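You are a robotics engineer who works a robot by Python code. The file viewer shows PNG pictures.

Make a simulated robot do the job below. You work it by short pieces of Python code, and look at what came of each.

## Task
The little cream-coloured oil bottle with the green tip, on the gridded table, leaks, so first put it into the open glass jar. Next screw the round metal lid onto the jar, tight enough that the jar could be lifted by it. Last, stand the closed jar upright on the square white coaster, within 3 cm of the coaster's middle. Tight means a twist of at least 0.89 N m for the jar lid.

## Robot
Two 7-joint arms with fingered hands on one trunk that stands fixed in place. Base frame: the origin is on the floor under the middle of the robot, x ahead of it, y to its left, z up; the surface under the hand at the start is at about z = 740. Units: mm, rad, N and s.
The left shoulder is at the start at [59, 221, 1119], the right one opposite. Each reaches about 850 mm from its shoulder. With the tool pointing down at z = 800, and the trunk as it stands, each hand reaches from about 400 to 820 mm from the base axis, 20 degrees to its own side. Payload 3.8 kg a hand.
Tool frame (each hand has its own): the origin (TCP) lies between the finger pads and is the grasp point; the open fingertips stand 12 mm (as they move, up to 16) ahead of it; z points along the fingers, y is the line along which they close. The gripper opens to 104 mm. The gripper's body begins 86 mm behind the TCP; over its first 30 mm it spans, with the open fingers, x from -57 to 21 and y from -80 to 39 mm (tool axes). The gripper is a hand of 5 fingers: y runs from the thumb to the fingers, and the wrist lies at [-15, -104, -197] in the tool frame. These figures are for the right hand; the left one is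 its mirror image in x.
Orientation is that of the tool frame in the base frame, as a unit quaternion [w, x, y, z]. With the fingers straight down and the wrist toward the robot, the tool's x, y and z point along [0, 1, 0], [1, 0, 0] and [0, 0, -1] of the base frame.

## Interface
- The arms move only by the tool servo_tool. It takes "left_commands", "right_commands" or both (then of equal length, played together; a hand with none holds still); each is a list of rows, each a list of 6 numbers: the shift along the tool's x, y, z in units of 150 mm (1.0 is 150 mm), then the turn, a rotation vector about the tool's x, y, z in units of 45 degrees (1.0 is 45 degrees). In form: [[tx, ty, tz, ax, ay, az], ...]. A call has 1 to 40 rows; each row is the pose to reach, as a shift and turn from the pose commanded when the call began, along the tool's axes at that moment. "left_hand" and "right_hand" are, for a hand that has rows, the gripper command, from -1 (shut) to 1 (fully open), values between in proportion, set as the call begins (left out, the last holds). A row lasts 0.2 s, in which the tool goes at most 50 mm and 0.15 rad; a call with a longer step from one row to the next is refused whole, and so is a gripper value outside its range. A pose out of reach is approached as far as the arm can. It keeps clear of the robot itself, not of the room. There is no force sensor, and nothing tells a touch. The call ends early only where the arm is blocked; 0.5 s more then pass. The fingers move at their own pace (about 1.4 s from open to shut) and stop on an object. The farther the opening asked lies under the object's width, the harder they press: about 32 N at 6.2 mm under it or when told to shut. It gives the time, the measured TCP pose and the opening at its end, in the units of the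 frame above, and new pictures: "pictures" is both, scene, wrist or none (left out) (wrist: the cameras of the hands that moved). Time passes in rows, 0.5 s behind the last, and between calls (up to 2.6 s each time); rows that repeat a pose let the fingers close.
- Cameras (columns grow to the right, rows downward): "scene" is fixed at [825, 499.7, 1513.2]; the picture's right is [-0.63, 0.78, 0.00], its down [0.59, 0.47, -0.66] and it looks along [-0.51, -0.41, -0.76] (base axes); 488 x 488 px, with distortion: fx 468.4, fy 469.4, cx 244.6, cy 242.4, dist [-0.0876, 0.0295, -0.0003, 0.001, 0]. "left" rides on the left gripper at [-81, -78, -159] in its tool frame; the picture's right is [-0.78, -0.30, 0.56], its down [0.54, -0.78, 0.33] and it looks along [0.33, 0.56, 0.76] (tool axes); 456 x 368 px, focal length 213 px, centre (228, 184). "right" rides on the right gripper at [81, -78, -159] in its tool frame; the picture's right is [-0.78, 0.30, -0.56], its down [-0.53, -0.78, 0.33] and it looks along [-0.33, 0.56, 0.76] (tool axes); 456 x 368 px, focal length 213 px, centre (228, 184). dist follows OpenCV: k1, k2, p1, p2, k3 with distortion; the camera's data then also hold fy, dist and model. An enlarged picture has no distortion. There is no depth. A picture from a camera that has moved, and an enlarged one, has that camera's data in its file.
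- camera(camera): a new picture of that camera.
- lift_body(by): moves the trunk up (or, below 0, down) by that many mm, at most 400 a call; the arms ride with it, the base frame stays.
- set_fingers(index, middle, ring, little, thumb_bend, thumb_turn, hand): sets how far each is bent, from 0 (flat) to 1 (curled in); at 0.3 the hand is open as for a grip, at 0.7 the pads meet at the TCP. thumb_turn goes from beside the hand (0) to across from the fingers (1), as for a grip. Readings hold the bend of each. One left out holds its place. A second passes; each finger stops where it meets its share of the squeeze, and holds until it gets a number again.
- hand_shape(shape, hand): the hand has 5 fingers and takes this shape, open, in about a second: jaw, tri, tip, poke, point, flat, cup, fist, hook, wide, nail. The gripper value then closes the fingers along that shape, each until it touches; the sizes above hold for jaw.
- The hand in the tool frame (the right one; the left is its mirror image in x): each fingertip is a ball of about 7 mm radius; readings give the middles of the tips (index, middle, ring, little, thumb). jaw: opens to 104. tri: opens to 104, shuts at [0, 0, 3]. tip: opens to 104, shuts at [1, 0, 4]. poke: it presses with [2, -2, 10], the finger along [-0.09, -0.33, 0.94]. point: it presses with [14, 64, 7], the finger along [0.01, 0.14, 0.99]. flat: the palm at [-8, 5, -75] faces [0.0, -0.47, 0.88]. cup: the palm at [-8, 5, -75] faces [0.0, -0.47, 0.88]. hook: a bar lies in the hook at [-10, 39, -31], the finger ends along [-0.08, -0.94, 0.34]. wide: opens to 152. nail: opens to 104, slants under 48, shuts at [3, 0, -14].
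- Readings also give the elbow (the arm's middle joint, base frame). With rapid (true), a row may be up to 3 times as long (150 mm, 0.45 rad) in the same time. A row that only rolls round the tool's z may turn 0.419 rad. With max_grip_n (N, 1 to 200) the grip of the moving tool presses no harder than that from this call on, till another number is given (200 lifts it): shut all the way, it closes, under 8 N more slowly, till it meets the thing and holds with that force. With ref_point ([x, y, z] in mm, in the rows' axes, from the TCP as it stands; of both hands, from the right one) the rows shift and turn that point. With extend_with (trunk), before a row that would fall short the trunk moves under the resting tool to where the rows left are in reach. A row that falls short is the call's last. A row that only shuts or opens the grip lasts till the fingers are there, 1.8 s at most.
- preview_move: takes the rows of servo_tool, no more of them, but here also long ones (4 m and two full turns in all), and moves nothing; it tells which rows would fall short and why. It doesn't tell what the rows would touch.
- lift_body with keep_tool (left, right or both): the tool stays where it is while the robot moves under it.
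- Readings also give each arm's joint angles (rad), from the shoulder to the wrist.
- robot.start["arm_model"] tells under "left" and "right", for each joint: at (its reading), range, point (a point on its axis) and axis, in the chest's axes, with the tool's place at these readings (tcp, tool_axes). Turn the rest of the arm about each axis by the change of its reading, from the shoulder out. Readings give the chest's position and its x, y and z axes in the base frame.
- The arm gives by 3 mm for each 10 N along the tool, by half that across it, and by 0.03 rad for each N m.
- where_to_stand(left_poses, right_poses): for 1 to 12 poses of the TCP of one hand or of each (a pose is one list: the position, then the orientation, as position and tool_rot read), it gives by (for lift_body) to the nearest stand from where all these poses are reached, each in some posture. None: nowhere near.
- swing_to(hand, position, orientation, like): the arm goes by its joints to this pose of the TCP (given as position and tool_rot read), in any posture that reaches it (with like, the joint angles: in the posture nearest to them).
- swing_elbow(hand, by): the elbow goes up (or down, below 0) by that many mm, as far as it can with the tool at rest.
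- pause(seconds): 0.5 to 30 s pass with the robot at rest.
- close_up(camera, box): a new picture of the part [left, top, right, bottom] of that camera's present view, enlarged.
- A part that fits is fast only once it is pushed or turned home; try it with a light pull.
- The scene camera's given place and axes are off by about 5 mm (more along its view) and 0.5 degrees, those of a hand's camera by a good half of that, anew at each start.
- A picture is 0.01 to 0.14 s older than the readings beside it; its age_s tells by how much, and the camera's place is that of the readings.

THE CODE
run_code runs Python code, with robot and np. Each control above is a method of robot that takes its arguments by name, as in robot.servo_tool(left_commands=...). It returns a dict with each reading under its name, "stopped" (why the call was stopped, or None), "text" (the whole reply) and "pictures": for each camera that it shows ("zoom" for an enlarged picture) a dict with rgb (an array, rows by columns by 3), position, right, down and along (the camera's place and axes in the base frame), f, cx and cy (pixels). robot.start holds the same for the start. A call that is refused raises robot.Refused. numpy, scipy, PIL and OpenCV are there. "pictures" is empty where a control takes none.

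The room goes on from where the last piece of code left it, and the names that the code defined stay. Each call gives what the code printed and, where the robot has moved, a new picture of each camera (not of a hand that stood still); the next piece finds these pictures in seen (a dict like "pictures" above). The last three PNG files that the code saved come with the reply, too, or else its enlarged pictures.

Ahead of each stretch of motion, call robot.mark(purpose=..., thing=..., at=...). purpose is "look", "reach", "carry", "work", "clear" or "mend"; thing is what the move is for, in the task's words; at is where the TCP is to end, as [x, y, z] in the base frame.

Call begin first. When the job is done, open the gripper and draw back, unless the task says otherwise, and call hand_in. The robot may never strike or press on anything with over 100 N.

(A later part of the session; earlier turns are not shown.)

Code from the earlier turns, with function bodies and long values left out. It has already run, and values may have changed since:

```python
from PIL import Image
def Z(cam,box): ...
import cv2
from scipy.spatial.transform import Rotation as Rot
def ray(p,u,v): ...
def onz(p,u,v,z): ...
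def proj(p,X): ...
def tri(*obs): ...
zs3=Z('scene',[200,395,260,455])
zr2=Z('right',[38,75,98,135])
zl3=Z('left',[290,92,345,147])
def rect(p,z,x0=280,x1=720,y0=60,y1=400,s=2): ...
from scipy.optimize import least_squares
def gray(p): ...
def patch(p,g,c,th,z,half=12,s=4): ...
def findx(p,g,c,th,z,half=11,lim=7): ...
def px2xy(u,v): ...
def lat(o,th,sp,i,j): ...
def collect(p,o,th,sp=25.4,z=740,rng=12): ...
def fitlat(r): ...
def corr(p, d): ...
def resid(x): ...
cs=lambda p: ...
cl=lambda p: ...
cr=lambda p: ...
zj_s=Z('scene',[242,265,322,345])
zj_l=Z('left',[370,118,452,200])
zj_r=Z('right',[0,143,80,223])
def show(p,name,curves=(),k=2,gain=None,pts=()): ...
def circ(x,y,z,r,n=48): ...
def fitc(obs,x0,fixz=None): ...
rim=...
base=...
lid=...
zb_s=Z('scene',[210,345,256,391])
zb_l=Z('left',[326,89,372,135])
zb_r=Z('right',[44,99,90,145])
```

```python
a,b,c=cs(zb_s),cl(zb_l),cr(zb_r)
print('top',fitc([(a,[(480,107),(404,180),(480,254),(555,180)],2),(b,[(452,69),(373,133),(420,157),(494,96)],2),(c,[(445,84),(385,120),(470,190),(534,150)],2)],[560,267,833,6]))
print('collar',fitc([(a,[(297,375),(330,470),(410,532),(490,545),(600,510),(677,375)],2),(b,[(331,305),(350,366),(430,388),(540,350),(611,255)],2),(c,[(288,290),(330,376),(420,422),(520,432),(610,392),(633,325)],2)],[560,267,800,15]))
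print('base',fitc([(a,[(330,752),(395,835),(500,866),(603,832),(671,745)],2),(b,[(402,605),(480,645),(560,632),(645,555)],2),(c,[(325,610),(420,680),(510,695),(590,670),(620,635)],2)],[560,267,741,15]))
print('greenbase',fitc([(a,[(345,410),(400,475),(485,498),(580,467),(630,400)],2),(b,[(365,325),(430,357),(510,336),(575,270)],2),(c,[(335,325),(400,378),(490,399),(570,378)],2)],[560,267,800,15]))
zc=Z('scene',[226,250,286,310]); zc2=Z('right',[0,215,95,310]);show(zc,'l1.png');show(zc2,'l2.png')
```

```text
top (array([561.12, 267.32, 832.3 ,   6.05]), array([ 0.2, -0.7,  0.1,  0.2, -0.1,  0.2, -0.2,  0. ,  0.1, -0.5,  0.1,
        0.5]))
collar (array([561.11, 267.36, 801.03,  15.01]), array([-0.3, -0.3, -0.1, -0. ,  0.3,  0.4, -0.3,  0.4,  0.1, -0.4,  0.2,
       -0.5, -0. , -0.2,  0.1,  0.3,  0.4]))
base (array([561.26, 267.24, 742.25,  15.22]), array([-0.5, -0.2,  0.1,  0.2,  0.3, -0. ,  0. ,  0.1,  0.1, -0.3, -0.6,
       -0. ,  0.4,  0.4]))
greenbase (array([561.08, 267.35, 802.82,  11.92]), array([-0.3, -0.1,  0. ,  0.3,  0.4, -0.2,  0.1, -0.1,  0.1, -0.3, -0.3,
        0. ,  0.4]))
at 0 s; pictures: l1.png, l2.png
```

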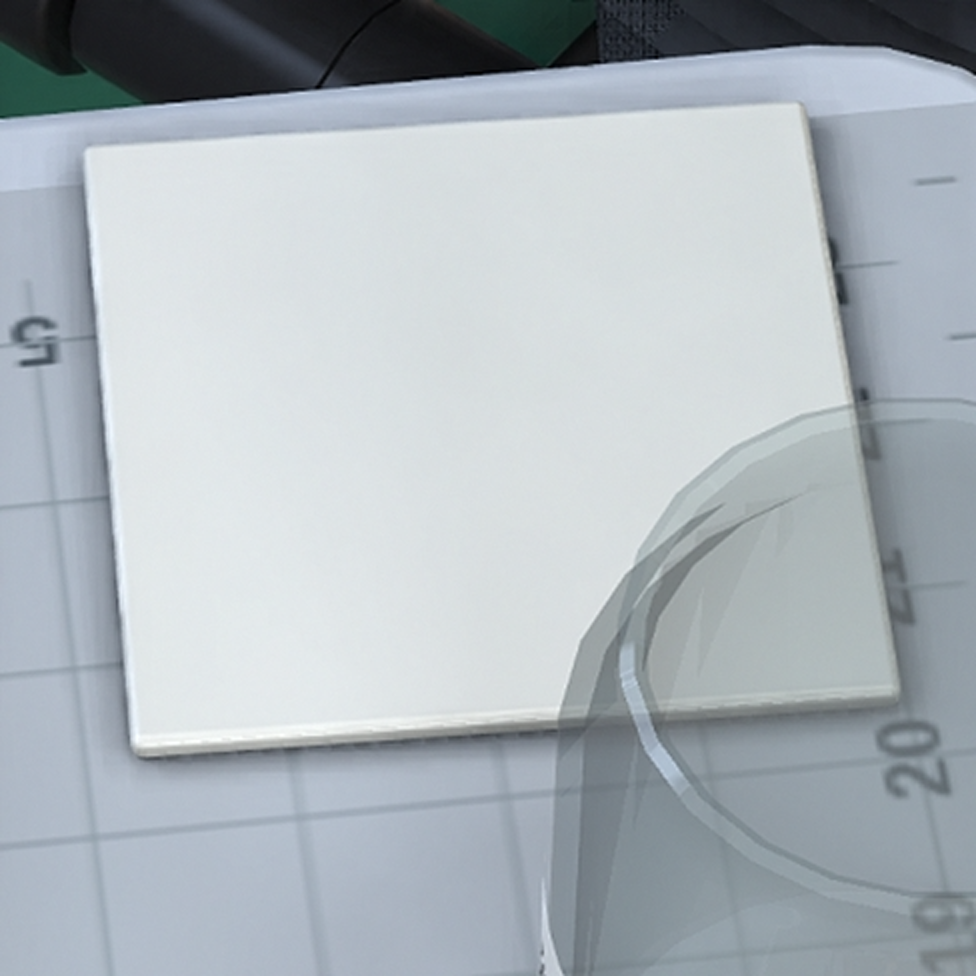

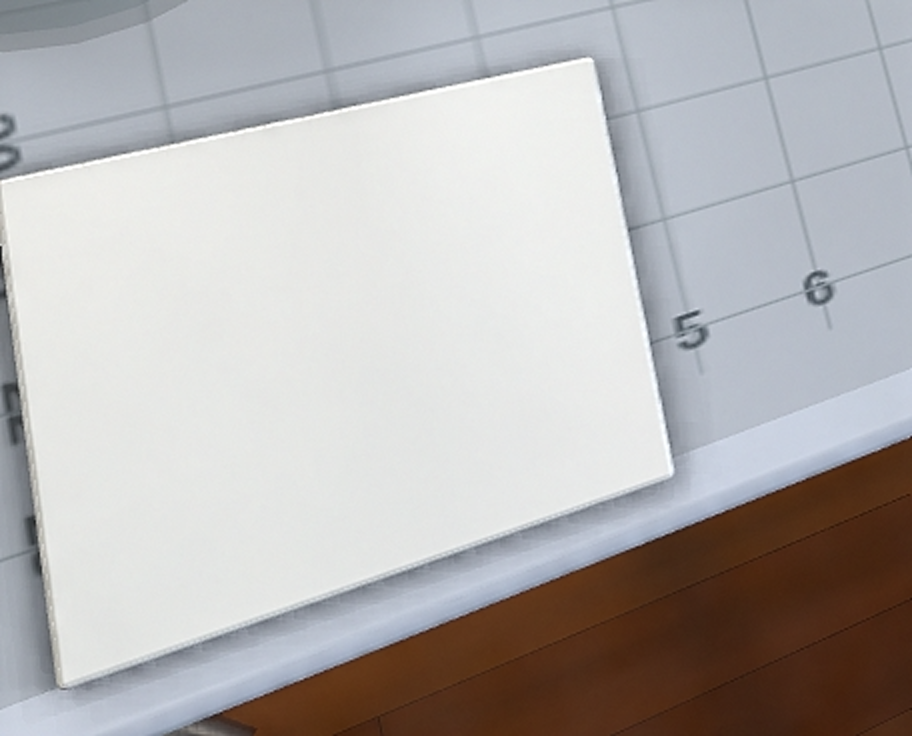

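```python
a,b=cs(zc),cr(zc2)
cc=[]
for (u,v),(u2,v2) in zip([(86,149),(803,102),(899,694),(133,742)],[(672,470),(63,682),(0,182),(592,58)]):
    X,e=tri((a,u/2,v/2),(b,u2/2,v2/2));cc.append(X);print(X,e)
print(np.mean(cc,0))
h1=Z('scene',[105,75,215,185]);h2=Z('scene',[398,205,488,305]);h3=Z('right',[180,130,310,310])
show(h1,'l1.png');show(h2,'l2.png');show(h3,'l3.png')
```

```text
[358.12  96.17 743.84] [0.2, 0.2]
[293.96 164.69 743.54] [0.3, 0.3]
[362.07 228.35 742.37] [0.4, 0.4]
[426.14 159.39 743.34] [0.1, 0.1]
[360.07 162.15 743.27]
at 0 s; pictures: l1.png, l2.png, l3.png
```

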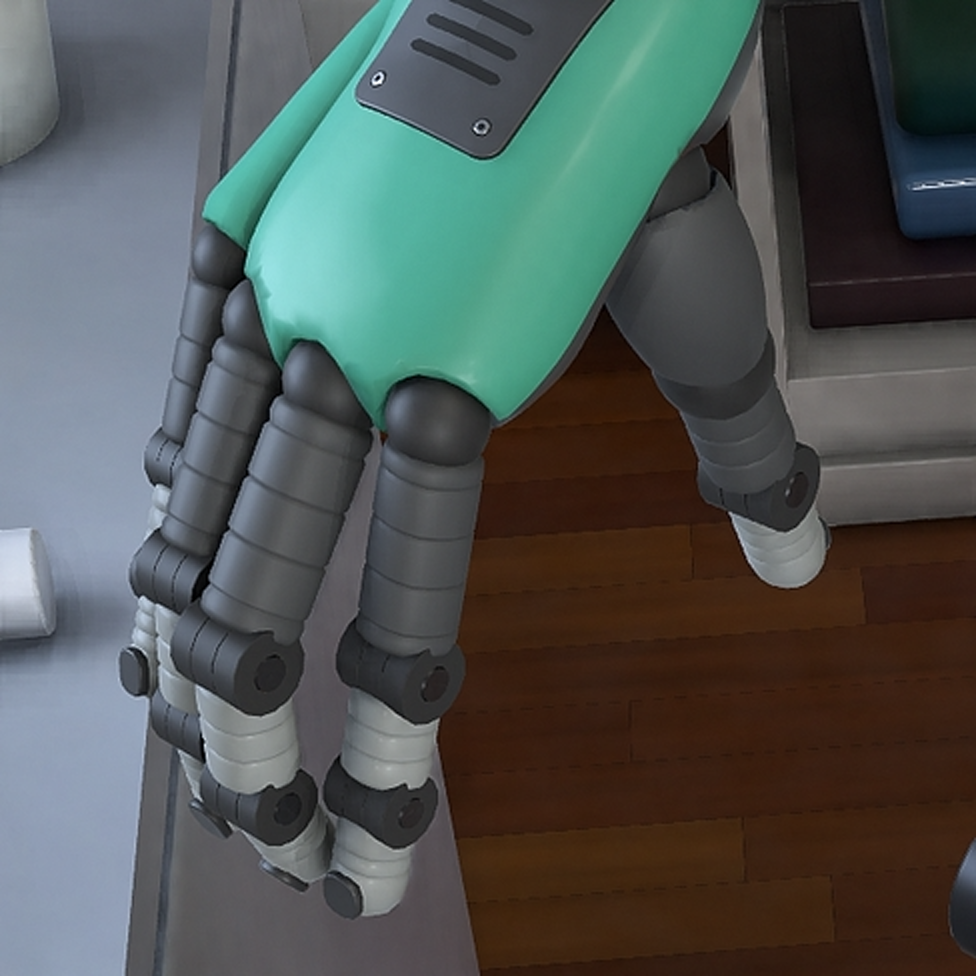

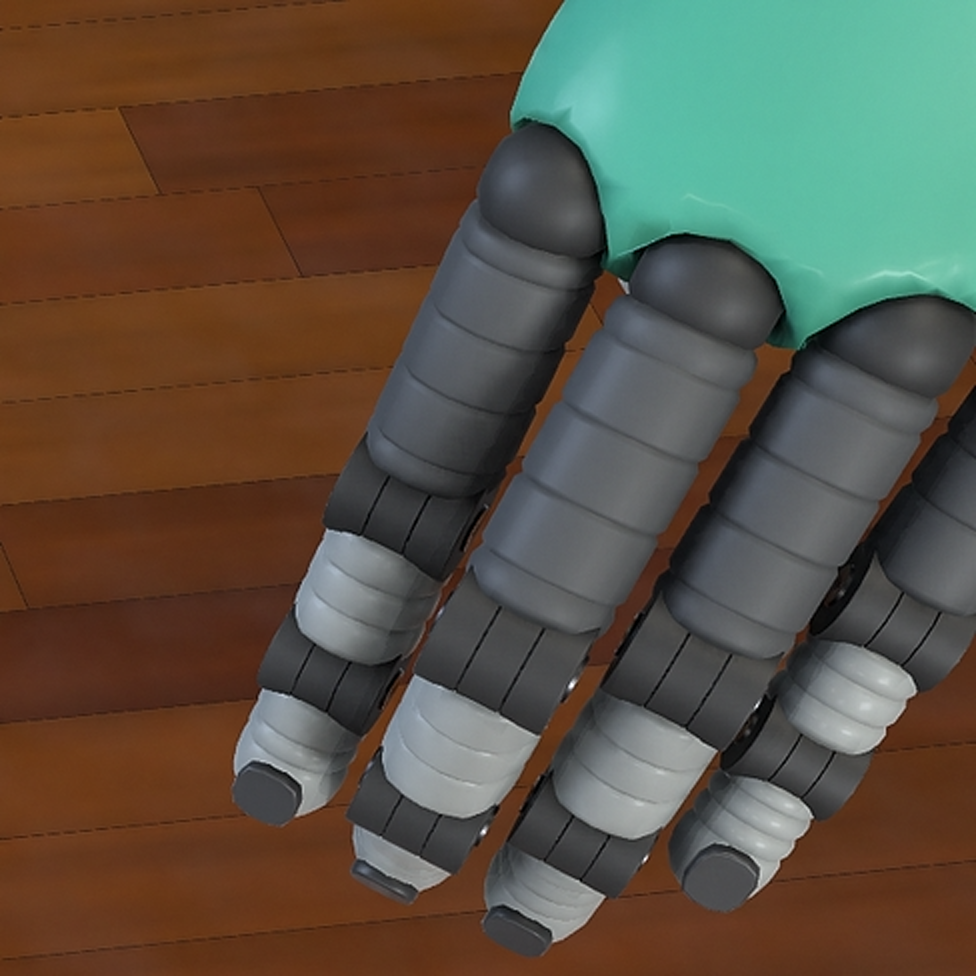

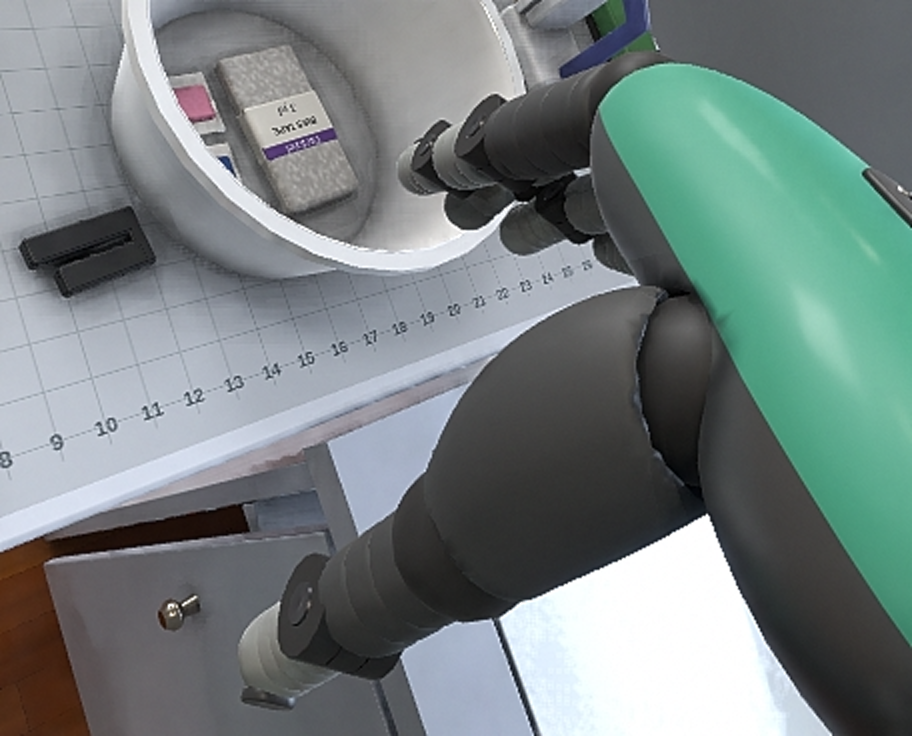

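```python
AM=robot.start['arm_model']
def q2R(q): return Rot.from_quat([q[1],q[2],q[3],q[0]]).as_matrix()
def R2q(R):
    q=Rot.from_matrix(R).as_quat();q=np.r_[q[3],q[:3]];return (q if q[0]>=0 else -q).tolist()
chestP=np.array(robot.start['chest position']);chestR=np.array(robot.start['chest axes']).T
def fk(h,q,cp=None,cR=None,allp=False):
    cp=chestP if cp is None else cp; cR=chestR if cR is None else cR
    m=AM[h];R=np.eye(3);t=np.zeros(3);pts=[]
    for i in range(7):
        p=np.array(m['point'][i]);ax=np.array(m['axis'][i]);ax=ax/np.linalg.norm(ax)
        pts.append(cp+cR@(R@p+t))
        Ri=Rot.from_rotvec(ax*(q[i]-m['at'][i])).as_matrix()
        t=R@(p-Ri@p)+t;R=R@Ri
    P=cp+cR@(R@np.array(m['tcp'])+t);RR=cR@R@np.array(m['tool_axes']).T
    return (P,RR,np.array(pts)) if allp else (P,RR)
for h in('left','right'):
    P,R,pts=fk(h,robot.start[h+'_joint angles'],allp=True);print(P,R2q(R),pts[3])
def ik(h,P,R,q0,cp=None,w=0.02,margin=0.05):
    rg=np.array(AM[h]['range']);lo=rg[:,0]+margin;hi=rg[:,1]-margin
    q0=np.clip(q0,lo+1e-4,hi-1e-4)
    def f(q):
        p,r=fk(h,q,cp);return np.r_[(p-P)/100,Rot.from_matrix(r@R.T).as_rotvec(),w*(q-q0)]
    s=least_squares(f,q0,bounds=(lo,hi),max_nfev=60)
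    return s.x,np.linalg.norm(s.fun[:3])*100,np.linalg.norm(s.fun[3:6])
def Rdown(psi):
    a=np.radians(psi);y=np.array([np.cos(a),np.sin(a),0]);z=np.array([0,0,-1.]);return np.stack([np.cross(y,z),y,z],1)
JAR=np.array([416.7,264.5]);BOT=np.array([561.1,267.3]);LID=np.array([630.4,315.2]);COA=np.array([360.1,162.1])
qL=np.array(robot.start['left_joint angles'])
for dz in (0,150):
  cp=chestP+[0,0,dz]
  q=qL.copy()
  for s_ in np.linspace(0,1,6)[1:]:
    q,e,er=ik('left',np.array(robot.start['left_position'])*(1-s_)+s_*np.r_[JAR,850],Rdown(0),q,cp)
  qq=q.copy()
  for sg in(1,-1):
    q=qq.copy()
    for psi in range(0,sg*260,sg*10):
        q,e,er=ik('left',np.r_[JAR,850],Rdown(psi),q,cp)
        if psi%30==0 or e>1 or er>0.01: print(dz,psi,q,round(e,1),round(er,3),fk('left',q,cp,allp=True)[2][3].round())
        if e>1 or er>0.01: break
```

```text
[ 358.39  477.13 1040.28] [0.0004837712264093967, 0.7074044663387641, 0.7068087532205491, 0.00027081392453434254] [ 45.39 481.06 982.52]
[ 429.12   35.37 1039.51] [0.0008008568550003595, -0.7074042642404655, -0.7068083552186012, 0.000717325504077236] [ 341.07 -296.72 1149.72]
0 0 [-0.01  0.86  0.07  2.44  0.6  -1.46  0.59] 0.0 0.0 [ 53. 445. 929.]
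0 30 [ 0.19  0.72 -0.18  2.44  0.21 -1.83  1.02] 0.0 0.0 [ 91. 409. 896.]
0 60 [ 1.19  1.12 -1.25  2.32  0.73 -1.96  2.09] 0.1 0.002 [ 195.  472. 1048.]
0 90 [ 1.78  0.96 -1.83  2.12  1.21 -1.96  2.72] 0.0 0.0 [ 251.  444. 1119.]
0 110 [ 1.83  0.9  -1.88  1.97  1.44 -1.96  2.95] 1.2 0.043 [ 264.  432. 1129.]
0 0 [-0.01  0.86  0.07  2.44  0.6  -1.46  0.59] 0.0 0.0 [ 53. 445. 929.]
0 -30 [-0.06  0.93  0.21  2.32  1.05 -1.28 -0.02] 0.0 0.0 [ 48. 459. 947.]
0 -60 [ 0.11  0.97  0.11  2.12  1.43 -1.37 -0.61] 0.0 0.0 [ 78. 465. 956.]
0 -90 [ 0.4   0.94 -0.11  1.91  1.62 -1.63 -1.09] 0.0 0.0 [127. 455. 955.]
0 -120 [ 0.66  0.85 -0.32  1.74  1.65 -1.94 -1.49] 0.0 0.0 [178. 434. 955.]
0 -150 [ 1.1   0.96 -0.93  1.63  1.83 -1.96 -1.93] 0.0 0.0 [ 219.  448. 1022.]
0 -180 [ 1.55  0.93 -1.52  1.63  1.88 -1.96 -2.37] 0.0 0.0 [ 254.  439. 1083.]
0 -210 [ 1.78  0.86 -1.82  1.74  1.78 -1.96 -2.77] 0.0 0.0 [ 271.  425. 1120.]
0 -230 [ 1.84  0.85 -1.89  1.86  1.63 -1.96 -2.95] 1.6 0.057 [ 273.  422. 1130.]
150 0 [-0.19  0.36  0.04  2.18  0.24 -1.15  0.19] 0.0 0.0 [ -11.  327. 1005.]
150 30 [-0.15  0.09 -0.03  2.18 -0.28 -1.31  0.6 ] 0.0 0.0 [ -4. 248. 984.]
150 60 [-0.03 -0.12 -0.07  2.07 -0.68 -1.52  0.98] 0.0 0.0 [ 29. 186. 980.]
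150 90 [ 0.14 -0.27 -0.01  1.89 -0.93 -1.74  1.35] 0.0 0.0 [ 78. 144. 987.]
150 120 [ 0.33 -0.35  0.12  1.69 -1.03 -1.96  1.73] 0.3 0.008 [ 131.  125. 1002.]
150 130 [ 0.32 -0.35  0.13  1.7  -1.   -1.96  1.87] 3.8 0.102 [ 129.  125. 1001.]
150 0 [-0.19  0.36  0.04  2.18  0.24 -1.15  0.19] 0.0 0.0 [ -11.  327. 1005.]
150 -30 [-0.16  0.62  0.05  2.07  0.8  -1.06 -0.32] 0.0 0.0 [  11.  393. 1036.]
150 -60 [ 0.01  0.74 -0.03  1.89  1.22 -1.19 -0.9 ] 0.0 0.0 [  53.  419. 1052.]
150 -90 [ 0.26  0.76 -0.19  1.68  1.39 -1.47 -1.38] 0.0 0.0 [ 106.  419. 1057.]
150 -120 [ 0.5   0.72 -0.39  1.5   1.4  -1.75 -1.79] 0.0 0.0 [ 158.  406. 1064.]
150 -150 [ 0.69  0.67 -0.6   1.4   1.33 -1.96 -2.18] 0.0 0.0 [ 198.  391. 1074.]
150 -180 [ 0.96  0.73 -1.06  1.4   1.39 -1.96 -2.54] 0.0 0.0 [ 235.  398. 1114.]
150 -210 [ 1.12  0.74 -1.35  1.5   1.28 -1.96 -2.89] 0.0 0.0 [ 253.  398. 1138.]
150 -230 [ 1.73  0.64 -2.22  1.65  1.56 -1.56 -2.95] 1.5 0.065 [ 307.  378. 1248.]
at 0 s; pictures: none, as the robot has not moved
```

```python
from scipy.spatial.transform import Slerp
cmd={h:(np.array(robot.start[h+'_position'],float),Rdown(0)) for h in('left','right')}
last=robot.start
def rows_of(h,poses):
    P0,R0=cmd[h]
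    return [list(map(float,np.r_[R0.T@(P-P0)/150,Rot.from_matrix(R0.T@R).as_rotvec()/(np.pi/4)])) for P,R in poses]
def curve(start,wps,blend=40,n=400):
    # dense polyline through poses, corners rounded
    W=[start]+list(wps);Ps=np.array([w[0] for w in W],float);Rs=Rot.from_matrix(np.array([w[1] for w in W]))
    seg=np.maximum(np.linalg.norm(np.diff(Ps,axis=0),axis=1),(Rs[:-1].inv()*Rs[1:]).magnitude()*330)+1e-6
    s=np.r_[0,np.cumsum(seg)];sl=Slerp(s,Rs);t=np.linspace(0,s[-1],n)
    lin=lambda u:np.stack([np.interp(u,s,Ps[:,k]) for k in range(3)],-1)
    P=lin(t);R=sl(t).as_matrix()
    for i in range(1,len(W)-1):
        b=min(blend,seg[i-1]*(0.5 if i>1 else 0.9),seg[i]*(0.5 if i<len(W)-2 else 0.9))
        for k in np.where(np.abs(t-s[i])<b)[0]:
            u=(t[k]-s[i]+b)/(2*b);wa,wc=(1-u)**2,u*u
            P[k]=Ps[i]+wa*(lin(s[i]-b)-Ps[i])+wc*(lin(s[i]+b)-Ps[i])
            ra=(Rs[i].inv()*sl(max(s[i]-b,0))).as_rotvec();rc=(Rs[i].inv()*sl(min(s[i]+b,s[-1]))).as_rotvec()
            R[k]=(Rs[i]*Rot.from_rotvec(wa*ra+wc*rc)).as_matrix()
    return P,R
def plan(h,wps,v=40,blend=40,n=None,start=None,ramp=0.25):
    P,R=curve(start or cmd[h],wps,blend)
    Rs=Rot.from_matrix(R)
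    d=np.maximum(np.linalg.norm(np.diff(P,axis=0),axis=1),(Rs[:-1].inv()*Rs[1:]).magnitude()*330)+1e-9
    s=np.r_[0,np.cumsum(d)]
    if n is None: n=max(1,int(np.ceil(s[-1]/v/(1-ramp))))
    tt=np.linspace(0,1,201);vel=np.minimum(1,np.minimum(tt,1-tt)/ramp+1e-3);ss=np.r_[0,np.cumsum((vel[1:]+vel[:-1])/2)];ss/=ss[-1]
    u=np.interp(np.arange(1,n+1)/n,tt,ss)*s[-1];u=np.minimum(u,s[-1])
    Rr=Slerp(s,Rs)(u).as_matrix()
    return [(np.array([np.interp(a,s,P[:,k]) for k in range(3)]),r) for a,r in zip(u,Rr)]
def report(r,hs):
    print('t',r['time_s'],'stopped',r['stopped'])
    for h in hs:
        P=np.array(r[h+'_position']);R=q2R(r[h+'_tool_rot'])
        print(h,P,'err',P-cmd[h][0],'rot err',np.round(Rot.from_matrix(R@cmd[h][1].T).as_rotvec(),4).tolist(),'w',r[h+'_grip_width'])
        print('  tips',r[h+'_fingertips'],'bend',r[h+'_bend'],'q',r[h+'_joint angles'])
def go(left=None,right=None,**kw):
    global last
    n=max(len(x) for x in(left,right) if x);a={};hs=[]
    for h,ps in(('left',left),('right',right)):
        if ps:
            ps=list(ps)+[ps[-1]]*(n-len(ps));a[h+'_commands']=rows_of(h,ps);hs.append((h,ps))
    r=robot.servo_tool(**a,**kw)
    for h,ps in hs: cmd[h]=(np.array(ps[-1][0],float),ps[-1][1])
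    last=r;report(r,[h for h,_ in hs])
    if r['stopped']: print(r['text'])
    return r
def pv(left=None,right=None):
    a={}
    n=max(len(x) for x in(left,right) if x)
    for h,ps in(('left',left),('right',right)):
        if ps: a[h+'_commands']=rows_of(h,list(ps)+[ps[-1]]*(n-len(ps)))
    r=robot.preview_move(**a);print(r['text']);return r
gv=lambda w:float(np.clip(w/52-1,-1,1))
p=plan('left',[(np.r_[BOT,900],Rdown(0))],v=45)
pv(left=p+[(np.r_[BOT,820],Rdown(0)),(np.r_[BOT,950],Rdown(0)),(np.r_[JAR,950],Rdown(0)),(np.r_[JAR,840],Rdown(0))])
robot.mark(purpose='reach',thing='oil bottle',at=[561,267,820])
r=robot.hand_shape(shape='tip',hand='left');report(r,['left'])
r=go(left=p,left_hand=gv(50),pictures='none')
```

```text
every row is in reach
left fingertips at the last pose, as now bent (base frame): [[473.0, 259.0, 838.0], [474.0, 276.0, 837.0], [475.0, 293.0, 841.0], [472.0, 308.0, 860.0], [356.0, 265.0, 839.0]]
t 0.9 stopped None
left [ 359.4  475.9 1038.6] err [-0.1  0.   0.1] rot err [-0.0014, -0.0014, 0.0] w 103.1
  tips [[-1.3, 58.3, 2.8], [9.3, -3.3, -42.4], [25.0, -7.6, -49.8], [36.3, -10.1, -56.3], [-0.7, -59.1, 1.3]] bend [0.31, 0.9, 0.92, 0.92, 0.3, 0.97] q [-0.038, 0.998, 1.033, 2.131, 1.304, -1.834, 0.054]
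t 3.5 stopped None
left [560.2 268.6 900.7] err [-0.9  1.3  0.7] rot err [-0.0028, -0.0, -0.0] w 50.0
  tips [[0.3, 31.7, 4.2], [8.9, -4.1, -46.8], [24.7, -6.8, -55.7], [36.8, -8.1, -62.1], [0.5, -32.5, 3.3]] bend [0.51, 0.93, 0.95, 0.96, 0.51, 1.0] q [-0.592, 2.201, 0.524, 1.934, 1.265, -0.689, 1.084]
at 4 s; pictures: scene, left
```

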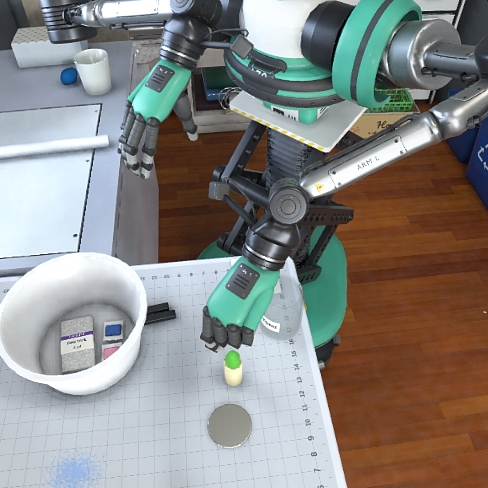

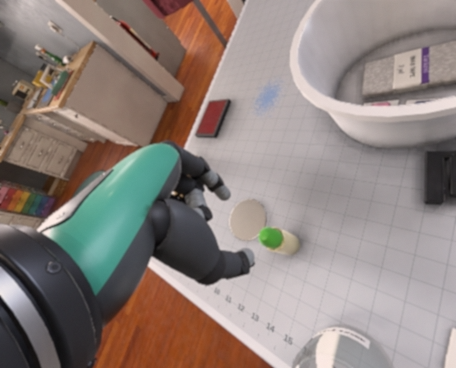

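```python
print(last['text'])
pL=seen['left']
k1=Z('left',[170,160,310,290]);k2=Z('left',[222,192,278,248]);k3=Z('scene',[185,280,275,370])
g=lambda p:cl(p)
show(g(k1),'l1.png',curves=[circ(*BOT,832.3,6,16),circ(*BOT,801,15,24),circ(*LID,743.3,35.8)])
show(k2,'l2.png');show(k3,'l3.png')
```

```text
time_s: 3.5
left_position: [560.2, 268.6, 900.7]
left_tool_rot: [0.001, 0.707, 0.707, -0.001]
left_grip_width: 50.0
left_shape: tip
left_bend: [0.51, 0.93, 0.95, 0.96, 0.51, 1.0]
left_fingertips: [[0.3, 31.7, 4.2], [8.9, -4.1, -46.8], [24.7, -6.8, -55.7], [36.8, -8.1, -62.1], [0.5, -32.5, 3.3]]
left_joint angles: [-0.592, 2.201, 0.524, 1.934, 1.265, -0.689, 1.084]
left_elbow: [204.2, 447.4, 1234.8]
right_position: [429.5, 35.3, 1039.5]
right_tool_rot: [-0.001, 0.707, 0.707, -0.001]
right_grip_width: 103.5
right_shape: jaw
right_bend: [0.3, 0.3, 0.3, 0.3, 0.3, 0.97]
right_fingertips: [[6.2, 58.0, 2.8], [-11.3, 58.8, 4.4], [-28.2, 59.0, -0.6], [-42.5, 57.1, -18.6], [-0.1, -59.1, 2.1]]
right_joint angles: [1.82, 0.358, -1.279, 2.033, -2.026, 1.855, -1.611]
right_elbow: [343.2, -296.8, 1151.1]
left joints allow a turn about the tool's z of: [2.094, -1.745]
trunk travel left (down, up): [-200.0, 256.0]
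chest position: [20.2, 0.9, 1126.2]
chest axes: [[0.9851, -0.0001, -0.1722], [0.0001, 1.0, -0.0001], [0.1722, 0.0001, 0.9851]]
at 4 s; pictures: l1.png, l2.png, l3.png
```

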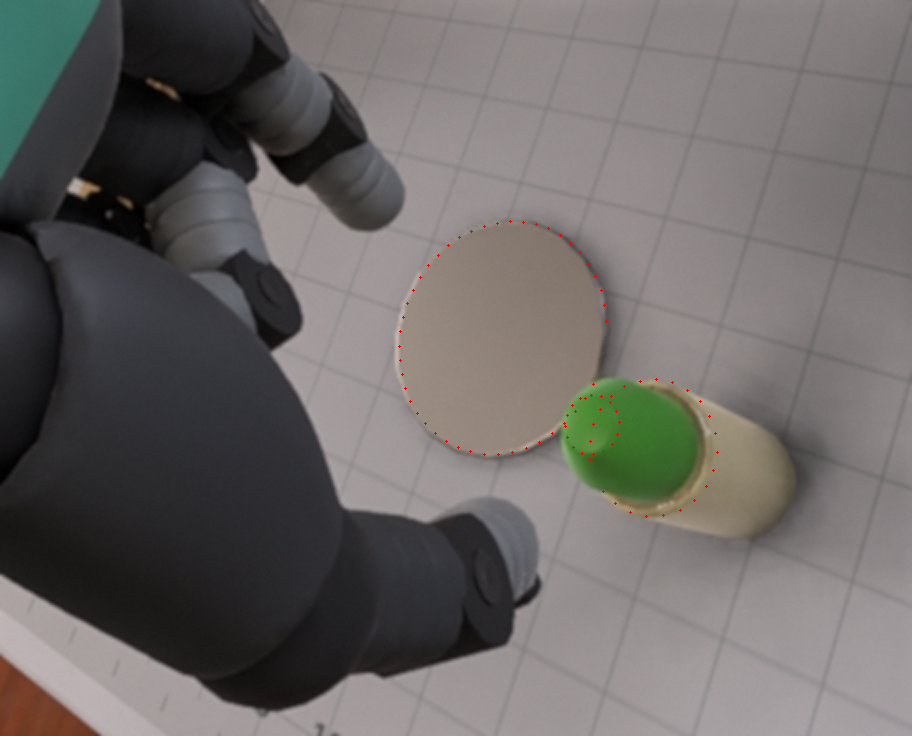

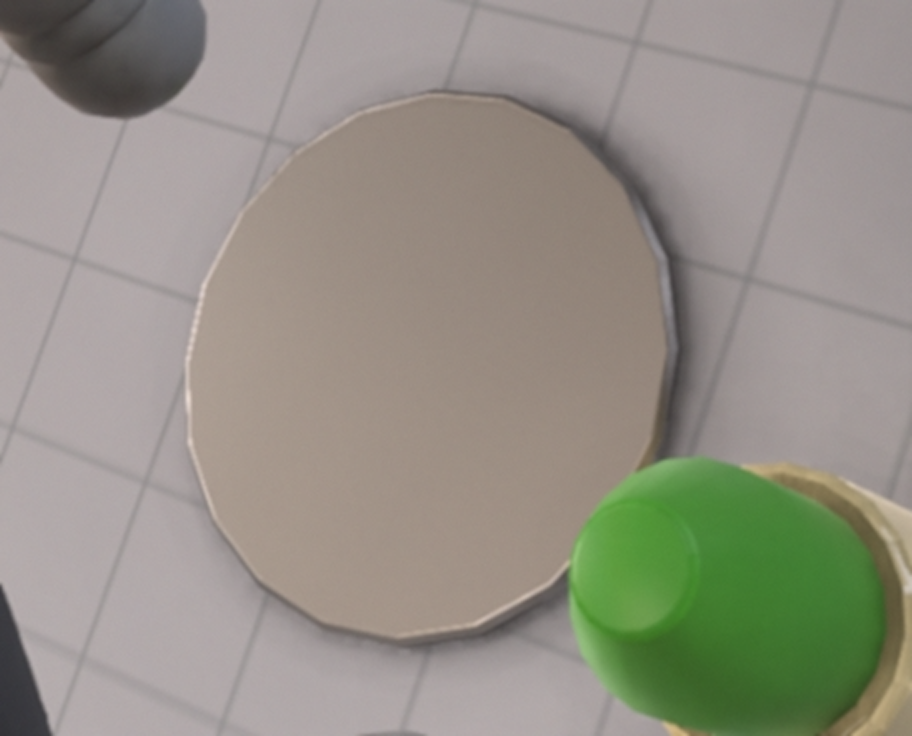

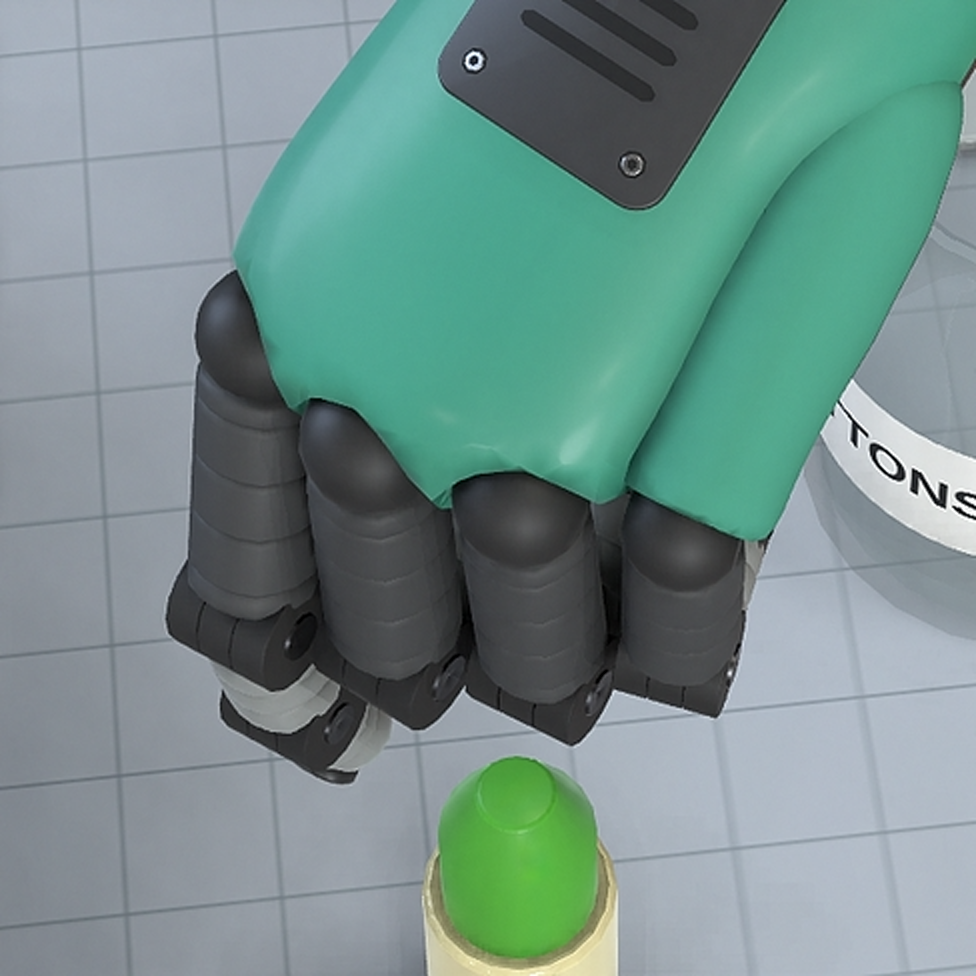

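```python
def toolpose(r,h): return np.array(r[h+'_position'],float),q2R(r[h+'_tool_rot'])
def ontool(p,u,v,r,h,x=0,k=2):
    P,R=toolpose(r,h);o,d=ray(p,(u+.5)/k-.5,(v+.5)/k-.5);o=R.T@(o-P);d=R.T@d
    return o+d*(x-o[0])/d[0]
kk=cl(k1)
for n,(u,v,x) in dict(itip=(370,195,0),dip=(345,120,-8),pip=(262,25,-11),ttip=(500,537,0),tip_=(485,580,-9),tnail=(530,592,0),tipout=(495,645,-4),mdip=(272,295,1)).items(): print(n,ontool(kk,u,v,last,'left',x))
# green tip profile: silhouette in right zoom
a=cr(zb_r)
for u,v in [(385,105),(350,125),(330,142),(318,165),(315,200),(318,260),(325,310),(534,125),(570,165),(592,195),(601,220),(600,300)]:
    o,d=ray(a,u/2,v/2);t=((BOT-o[:2])@d[:2])/(d[:2]@d[:2]);X=o+t*d;print((u,v),round(X[2],1),round(np.linalg.norm(X[:2]-BOT),1))
show(a,'l1.png',curves=[circ(*BOT,832.3,6,24),circ(*BOT,819,12,36),circ(*BOT,802,12,36)])
show(cl(zb_l),'l2.png',curves=[circ(*BOT,832.3,6,24),circ(*BOT,819,12,36),circ(*BOT,802,12,36)])
```

```text
itip [ 0.   37.29  8.37]
dip [-8.   42.34 -7.66]
pip [-11.    49.48 -31.17]
ttip [  0.   -27.42  11.88]
tip_ [ -9.   -39.55 -15.67]
tnail [  0.   -35.89  15.43]
tipout [ -4.   -45.86  -9.12]
mdip [  1.     5.41 -30.91]
(385, 105) 836.0 5.4
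(350, 125) 832.0 8.3
(330, 142) 828.8 10.0
(318, 165) 824.7 11.1
(315, 200) 818.7 11.6
(318, 260) 808.0 11.8
(325, 310) 798.7 11.5
(534, 125) 836.5 6.6
(570, 165) 830.9 9.6
(592, 195) 826.4 11.5
(601, 220) 822.3 12.3
(600, 300) 807.4 12.3
at 4 s; pictures: l1.png, l2.png
```

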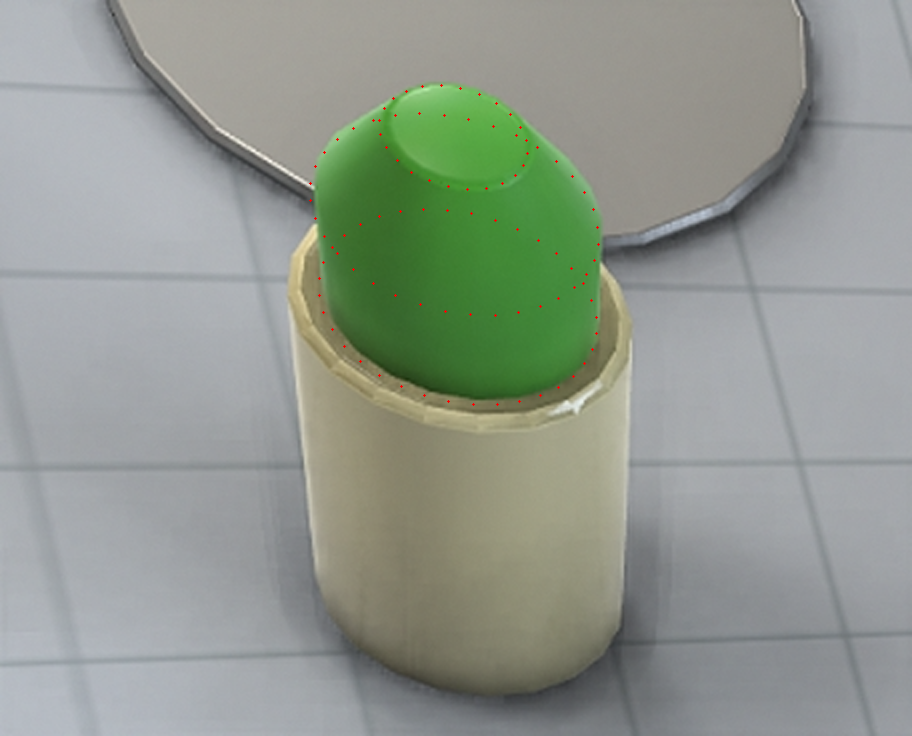

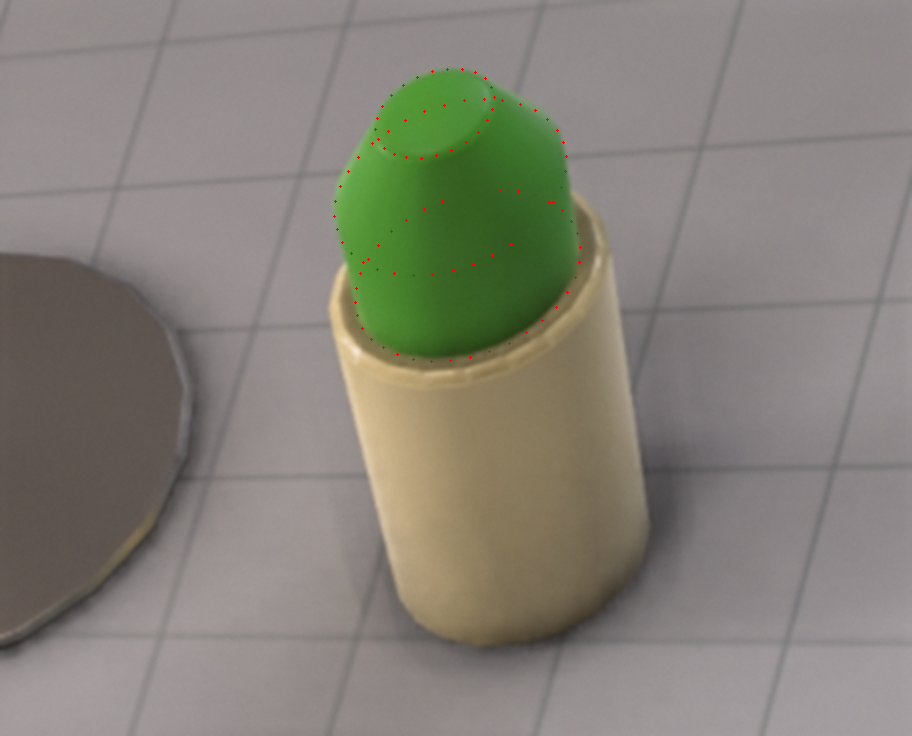

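```python
cmd['left']=(np.array(last['left_position']),cmd['left'][1])
G=np.r_[BOT+[0.3,-0.4],832.0]
robot.mark(purpose='reach',thing='oil bottle',at=G.tolist())
r=go(left=plan('left',[(G,Rdown(0))],v=25),left_hand=gv(38),pictures='none')
r=go(left=[cmd['left']],left_hand=-1,max_grip_n=9,pictures='none')
k1=Z('left',[170,160,310,290]);k3=Z('scene',[190,305,275,390])
show(k1,'l1.png');show(k3,'l3.png')
```

```text
t 4.7 stopped None
left [559.3 264.3 832. ] err [-2.1 -2.6  0. ] rot err [-0.0028, 0.0, 0.0] w 36.6
  tips [[0.7, 26.1, 3.3], [8.9, -4.1, -46.8], [24.7, -6.8, -55.7], [36.3, -8.2, -62.1], [0.3, -25.9, 3.1]] bend [0.55, 0.93, 0.95, 0.96, 0.56, 1.0] q [-0.784, 2.238, 0.531, 1.894, 1.023, -0.602, 1.295]
t 6.6 stopped None
left [559.  264.3 832.2] err [-2.4 -2.6  0.2] rot err [-0.0014, -0.0014, 0.0] w 5.3
  tips [[-2.2, 2.8, 1.6], [9.5, -3.7, -51.7], [25.8, -5.9, -60.3], [35.6, -7.6, -65.4], [0.0, -8.4, 3.0]] bend [0.71, 0.96, 0.98, 0.99, 0.67, 1.0] q [-0.784, 2.238, 0.529, 1.895, 1.021, -0.604, 1.295]
at 7 s; pictures: scene, left, l1.png, l3.png
```

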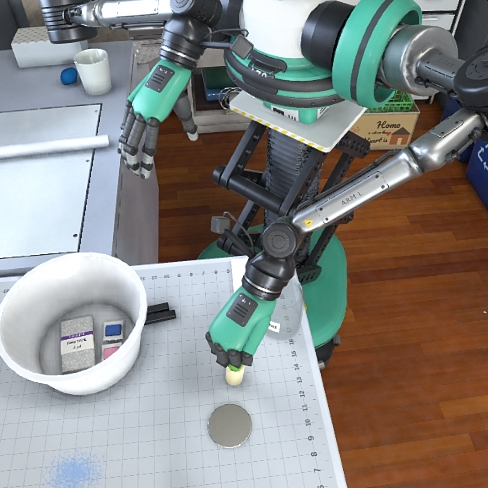

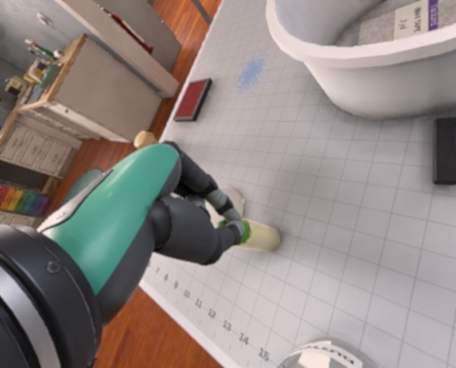

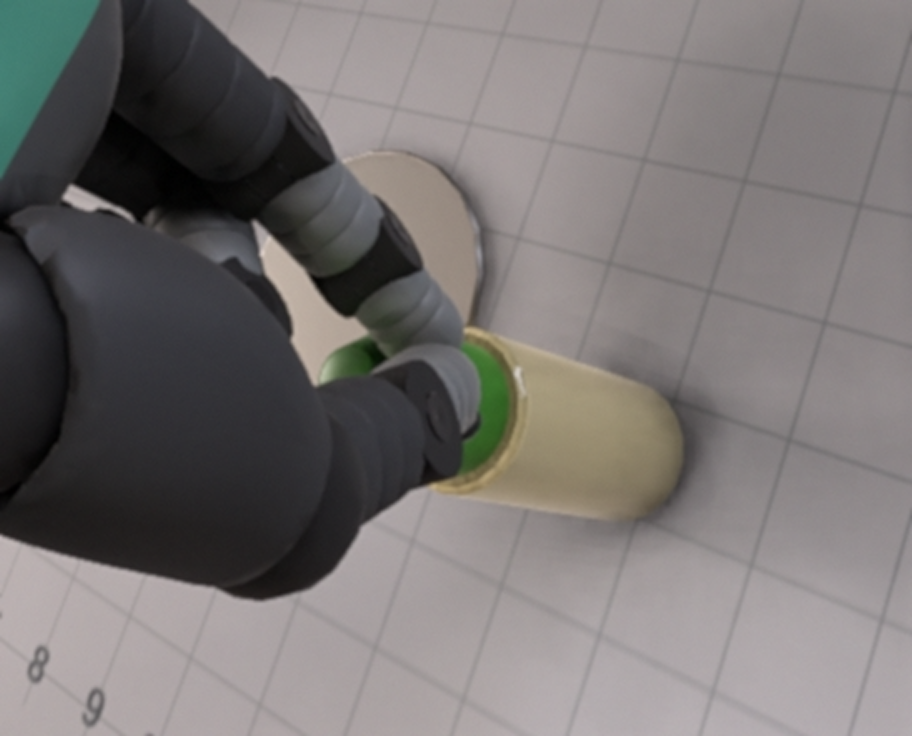

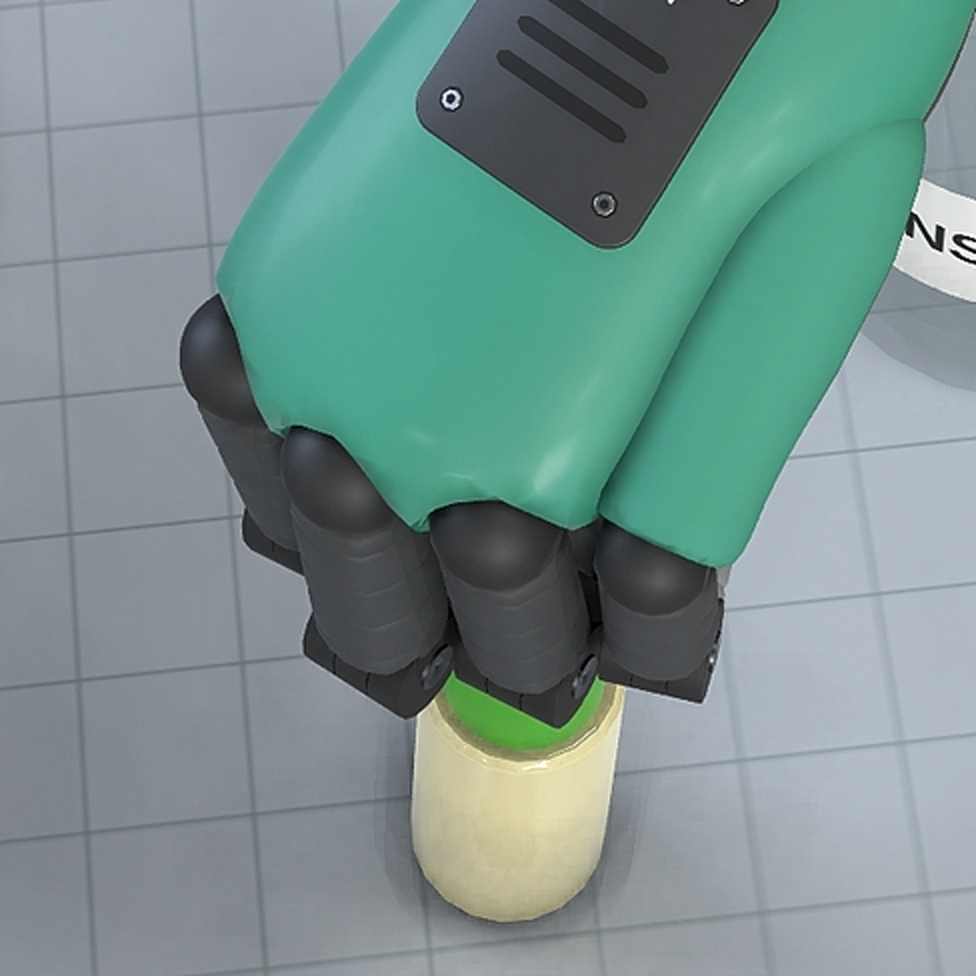

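```python
k4=Z('right',[40,95,95,150]);k5=Z('scene',[210,345,256,391]);k6=Z('left',[205,195,290,265])
cv=[circ(*BOT,832.3,6,24),circ(*BOT,801,15,36),circ(*BOT,742,15,36)]
show(cr(k4),'l1.png',curves=cv);show(cs(k5),'l2.png',curves=cv)
P,R=toolpose(last,'left');tp=[P+R@np.array(t) for t in last['left_fingertips']]
show(cl(k6),'l3.png',curves=cv,pts=[tp[0],tp[4]])
print(tp)
```

```text
[array([561.8 , 262.1 , 830.61]), array([555.23, 273.87, 883.88]), array([553.01, 290.19, 892.46]), array([551.31, 299.99, 897.54]), array([550.6 , 264.3 , 829.19])]
at 7 s; pictures: l1.png, l2.png, l3.png
```

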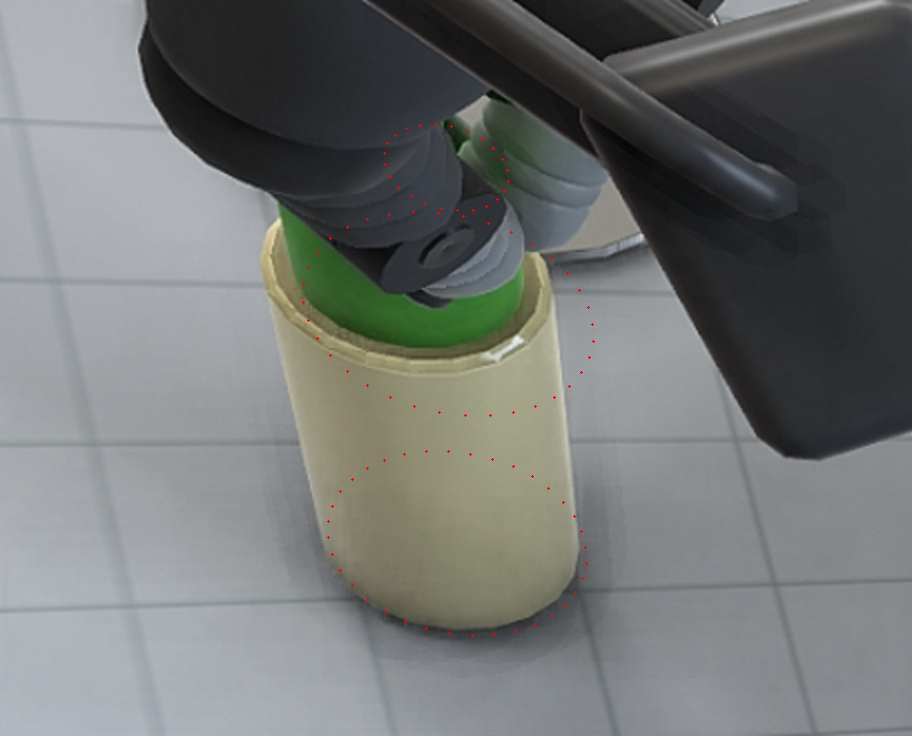

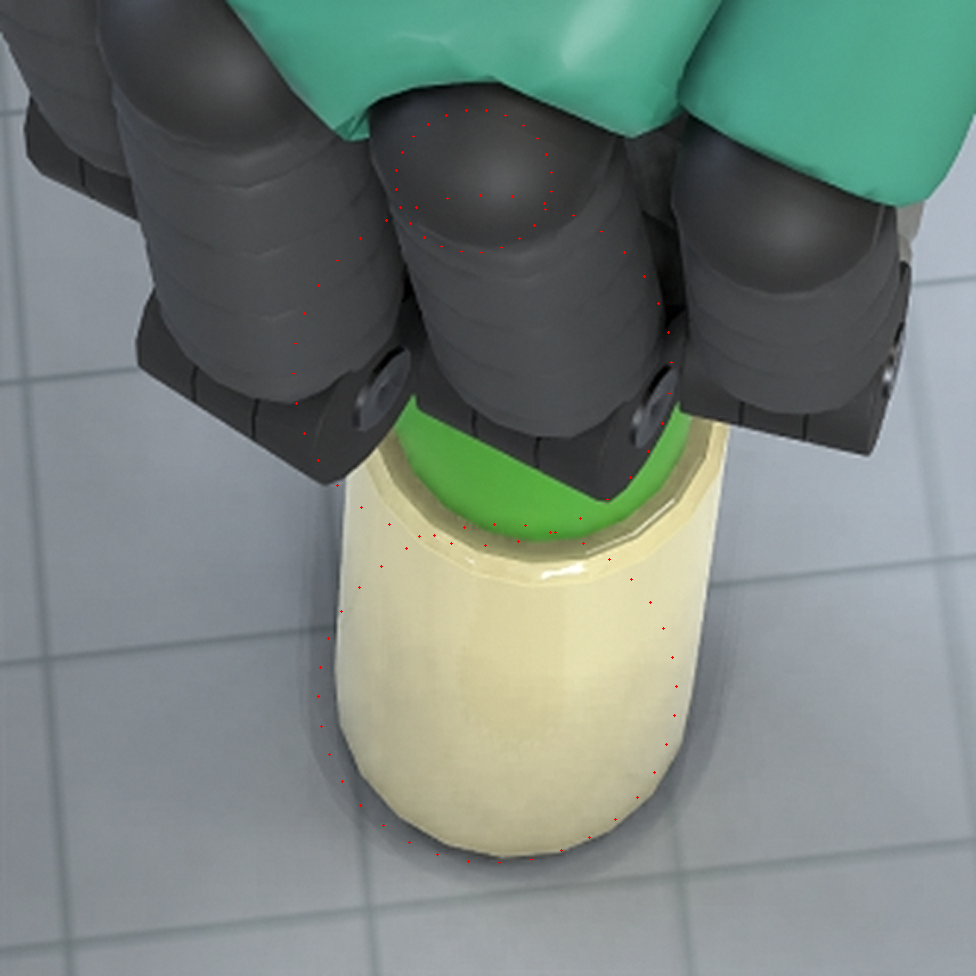

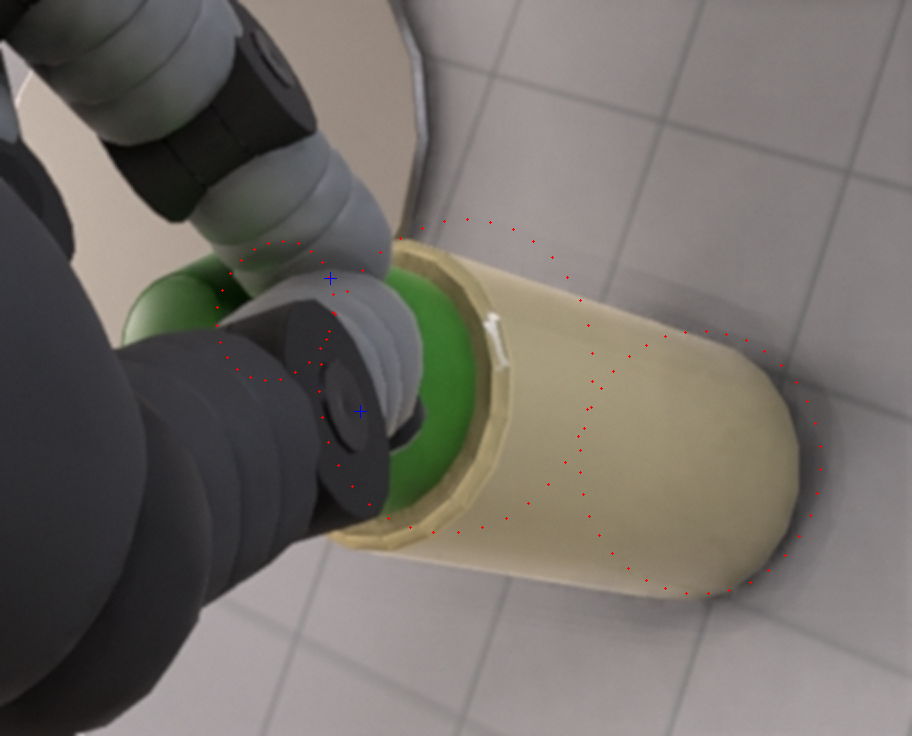

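```python
robot.mark(purpose='mend',thing='oil bottle',at=[561,267,856])
c=cmd['left']
r=go(left=[c,c]+plan('left',[(c[0]+[0,0,24],c[1])],v=14),left_hand=gv(55),pictures='none')
r=robot.hand_shape(shape='tri',hand='left');last=r;report(r,['left'])
k5=Z('scene',[210,345,256,391]);k6=Z('left',[190,170,300,280])
show(cs(k5),'l2.png',curves=cv)
P,R=toolpose(last,'left');tp=[P+R@np.array(t) for t in last['left_fingertips']]
show(cl(k6),'l3.png',curves=cv,pts=tp)
```

```text
t 8.9 stopped None
left [561.4 267.3 855.5] err [ 0.   0.4 -0.5] rot err [-0.0014, -0.0014, 0.0] w 53.8
  tips [[-0.2, 34.1, 4.6], [9.2, -4.2, -47.1], [24.0, -8.6, -55.7], [36.1, -9.5, -62.2], [-0.2, -35.1, 3.0]] bend [0.48, 0.93, 0.95, 0.96, 0.5, 1.0] q [-0.712, 2.229, 0.52, 1.913, 1.107, -0.625, 1.225]
t 9.8 stopped None
left [561.2 267.4 855.3] err [-0.2  0.5 -0.7] rot err [-0.0014, -0.0014, 0.0] w 102.5
  tips [[-8.0, 56.5, 3.8], [8.4, 56.3, 4.7], [24.0, -8.6, -55.7], [36.1, -9.5, -62.2], [-0.2, -58.7, 2.4]] bend [0.31, 0.32, 0.95, 0.96, 0.33, 0.98] q [-0.712, 2.227, 0.52, 1.913, 1.107, -0.625, 1.225]
at 10 s; pictures: scene, left, l2.png, l3.png
```

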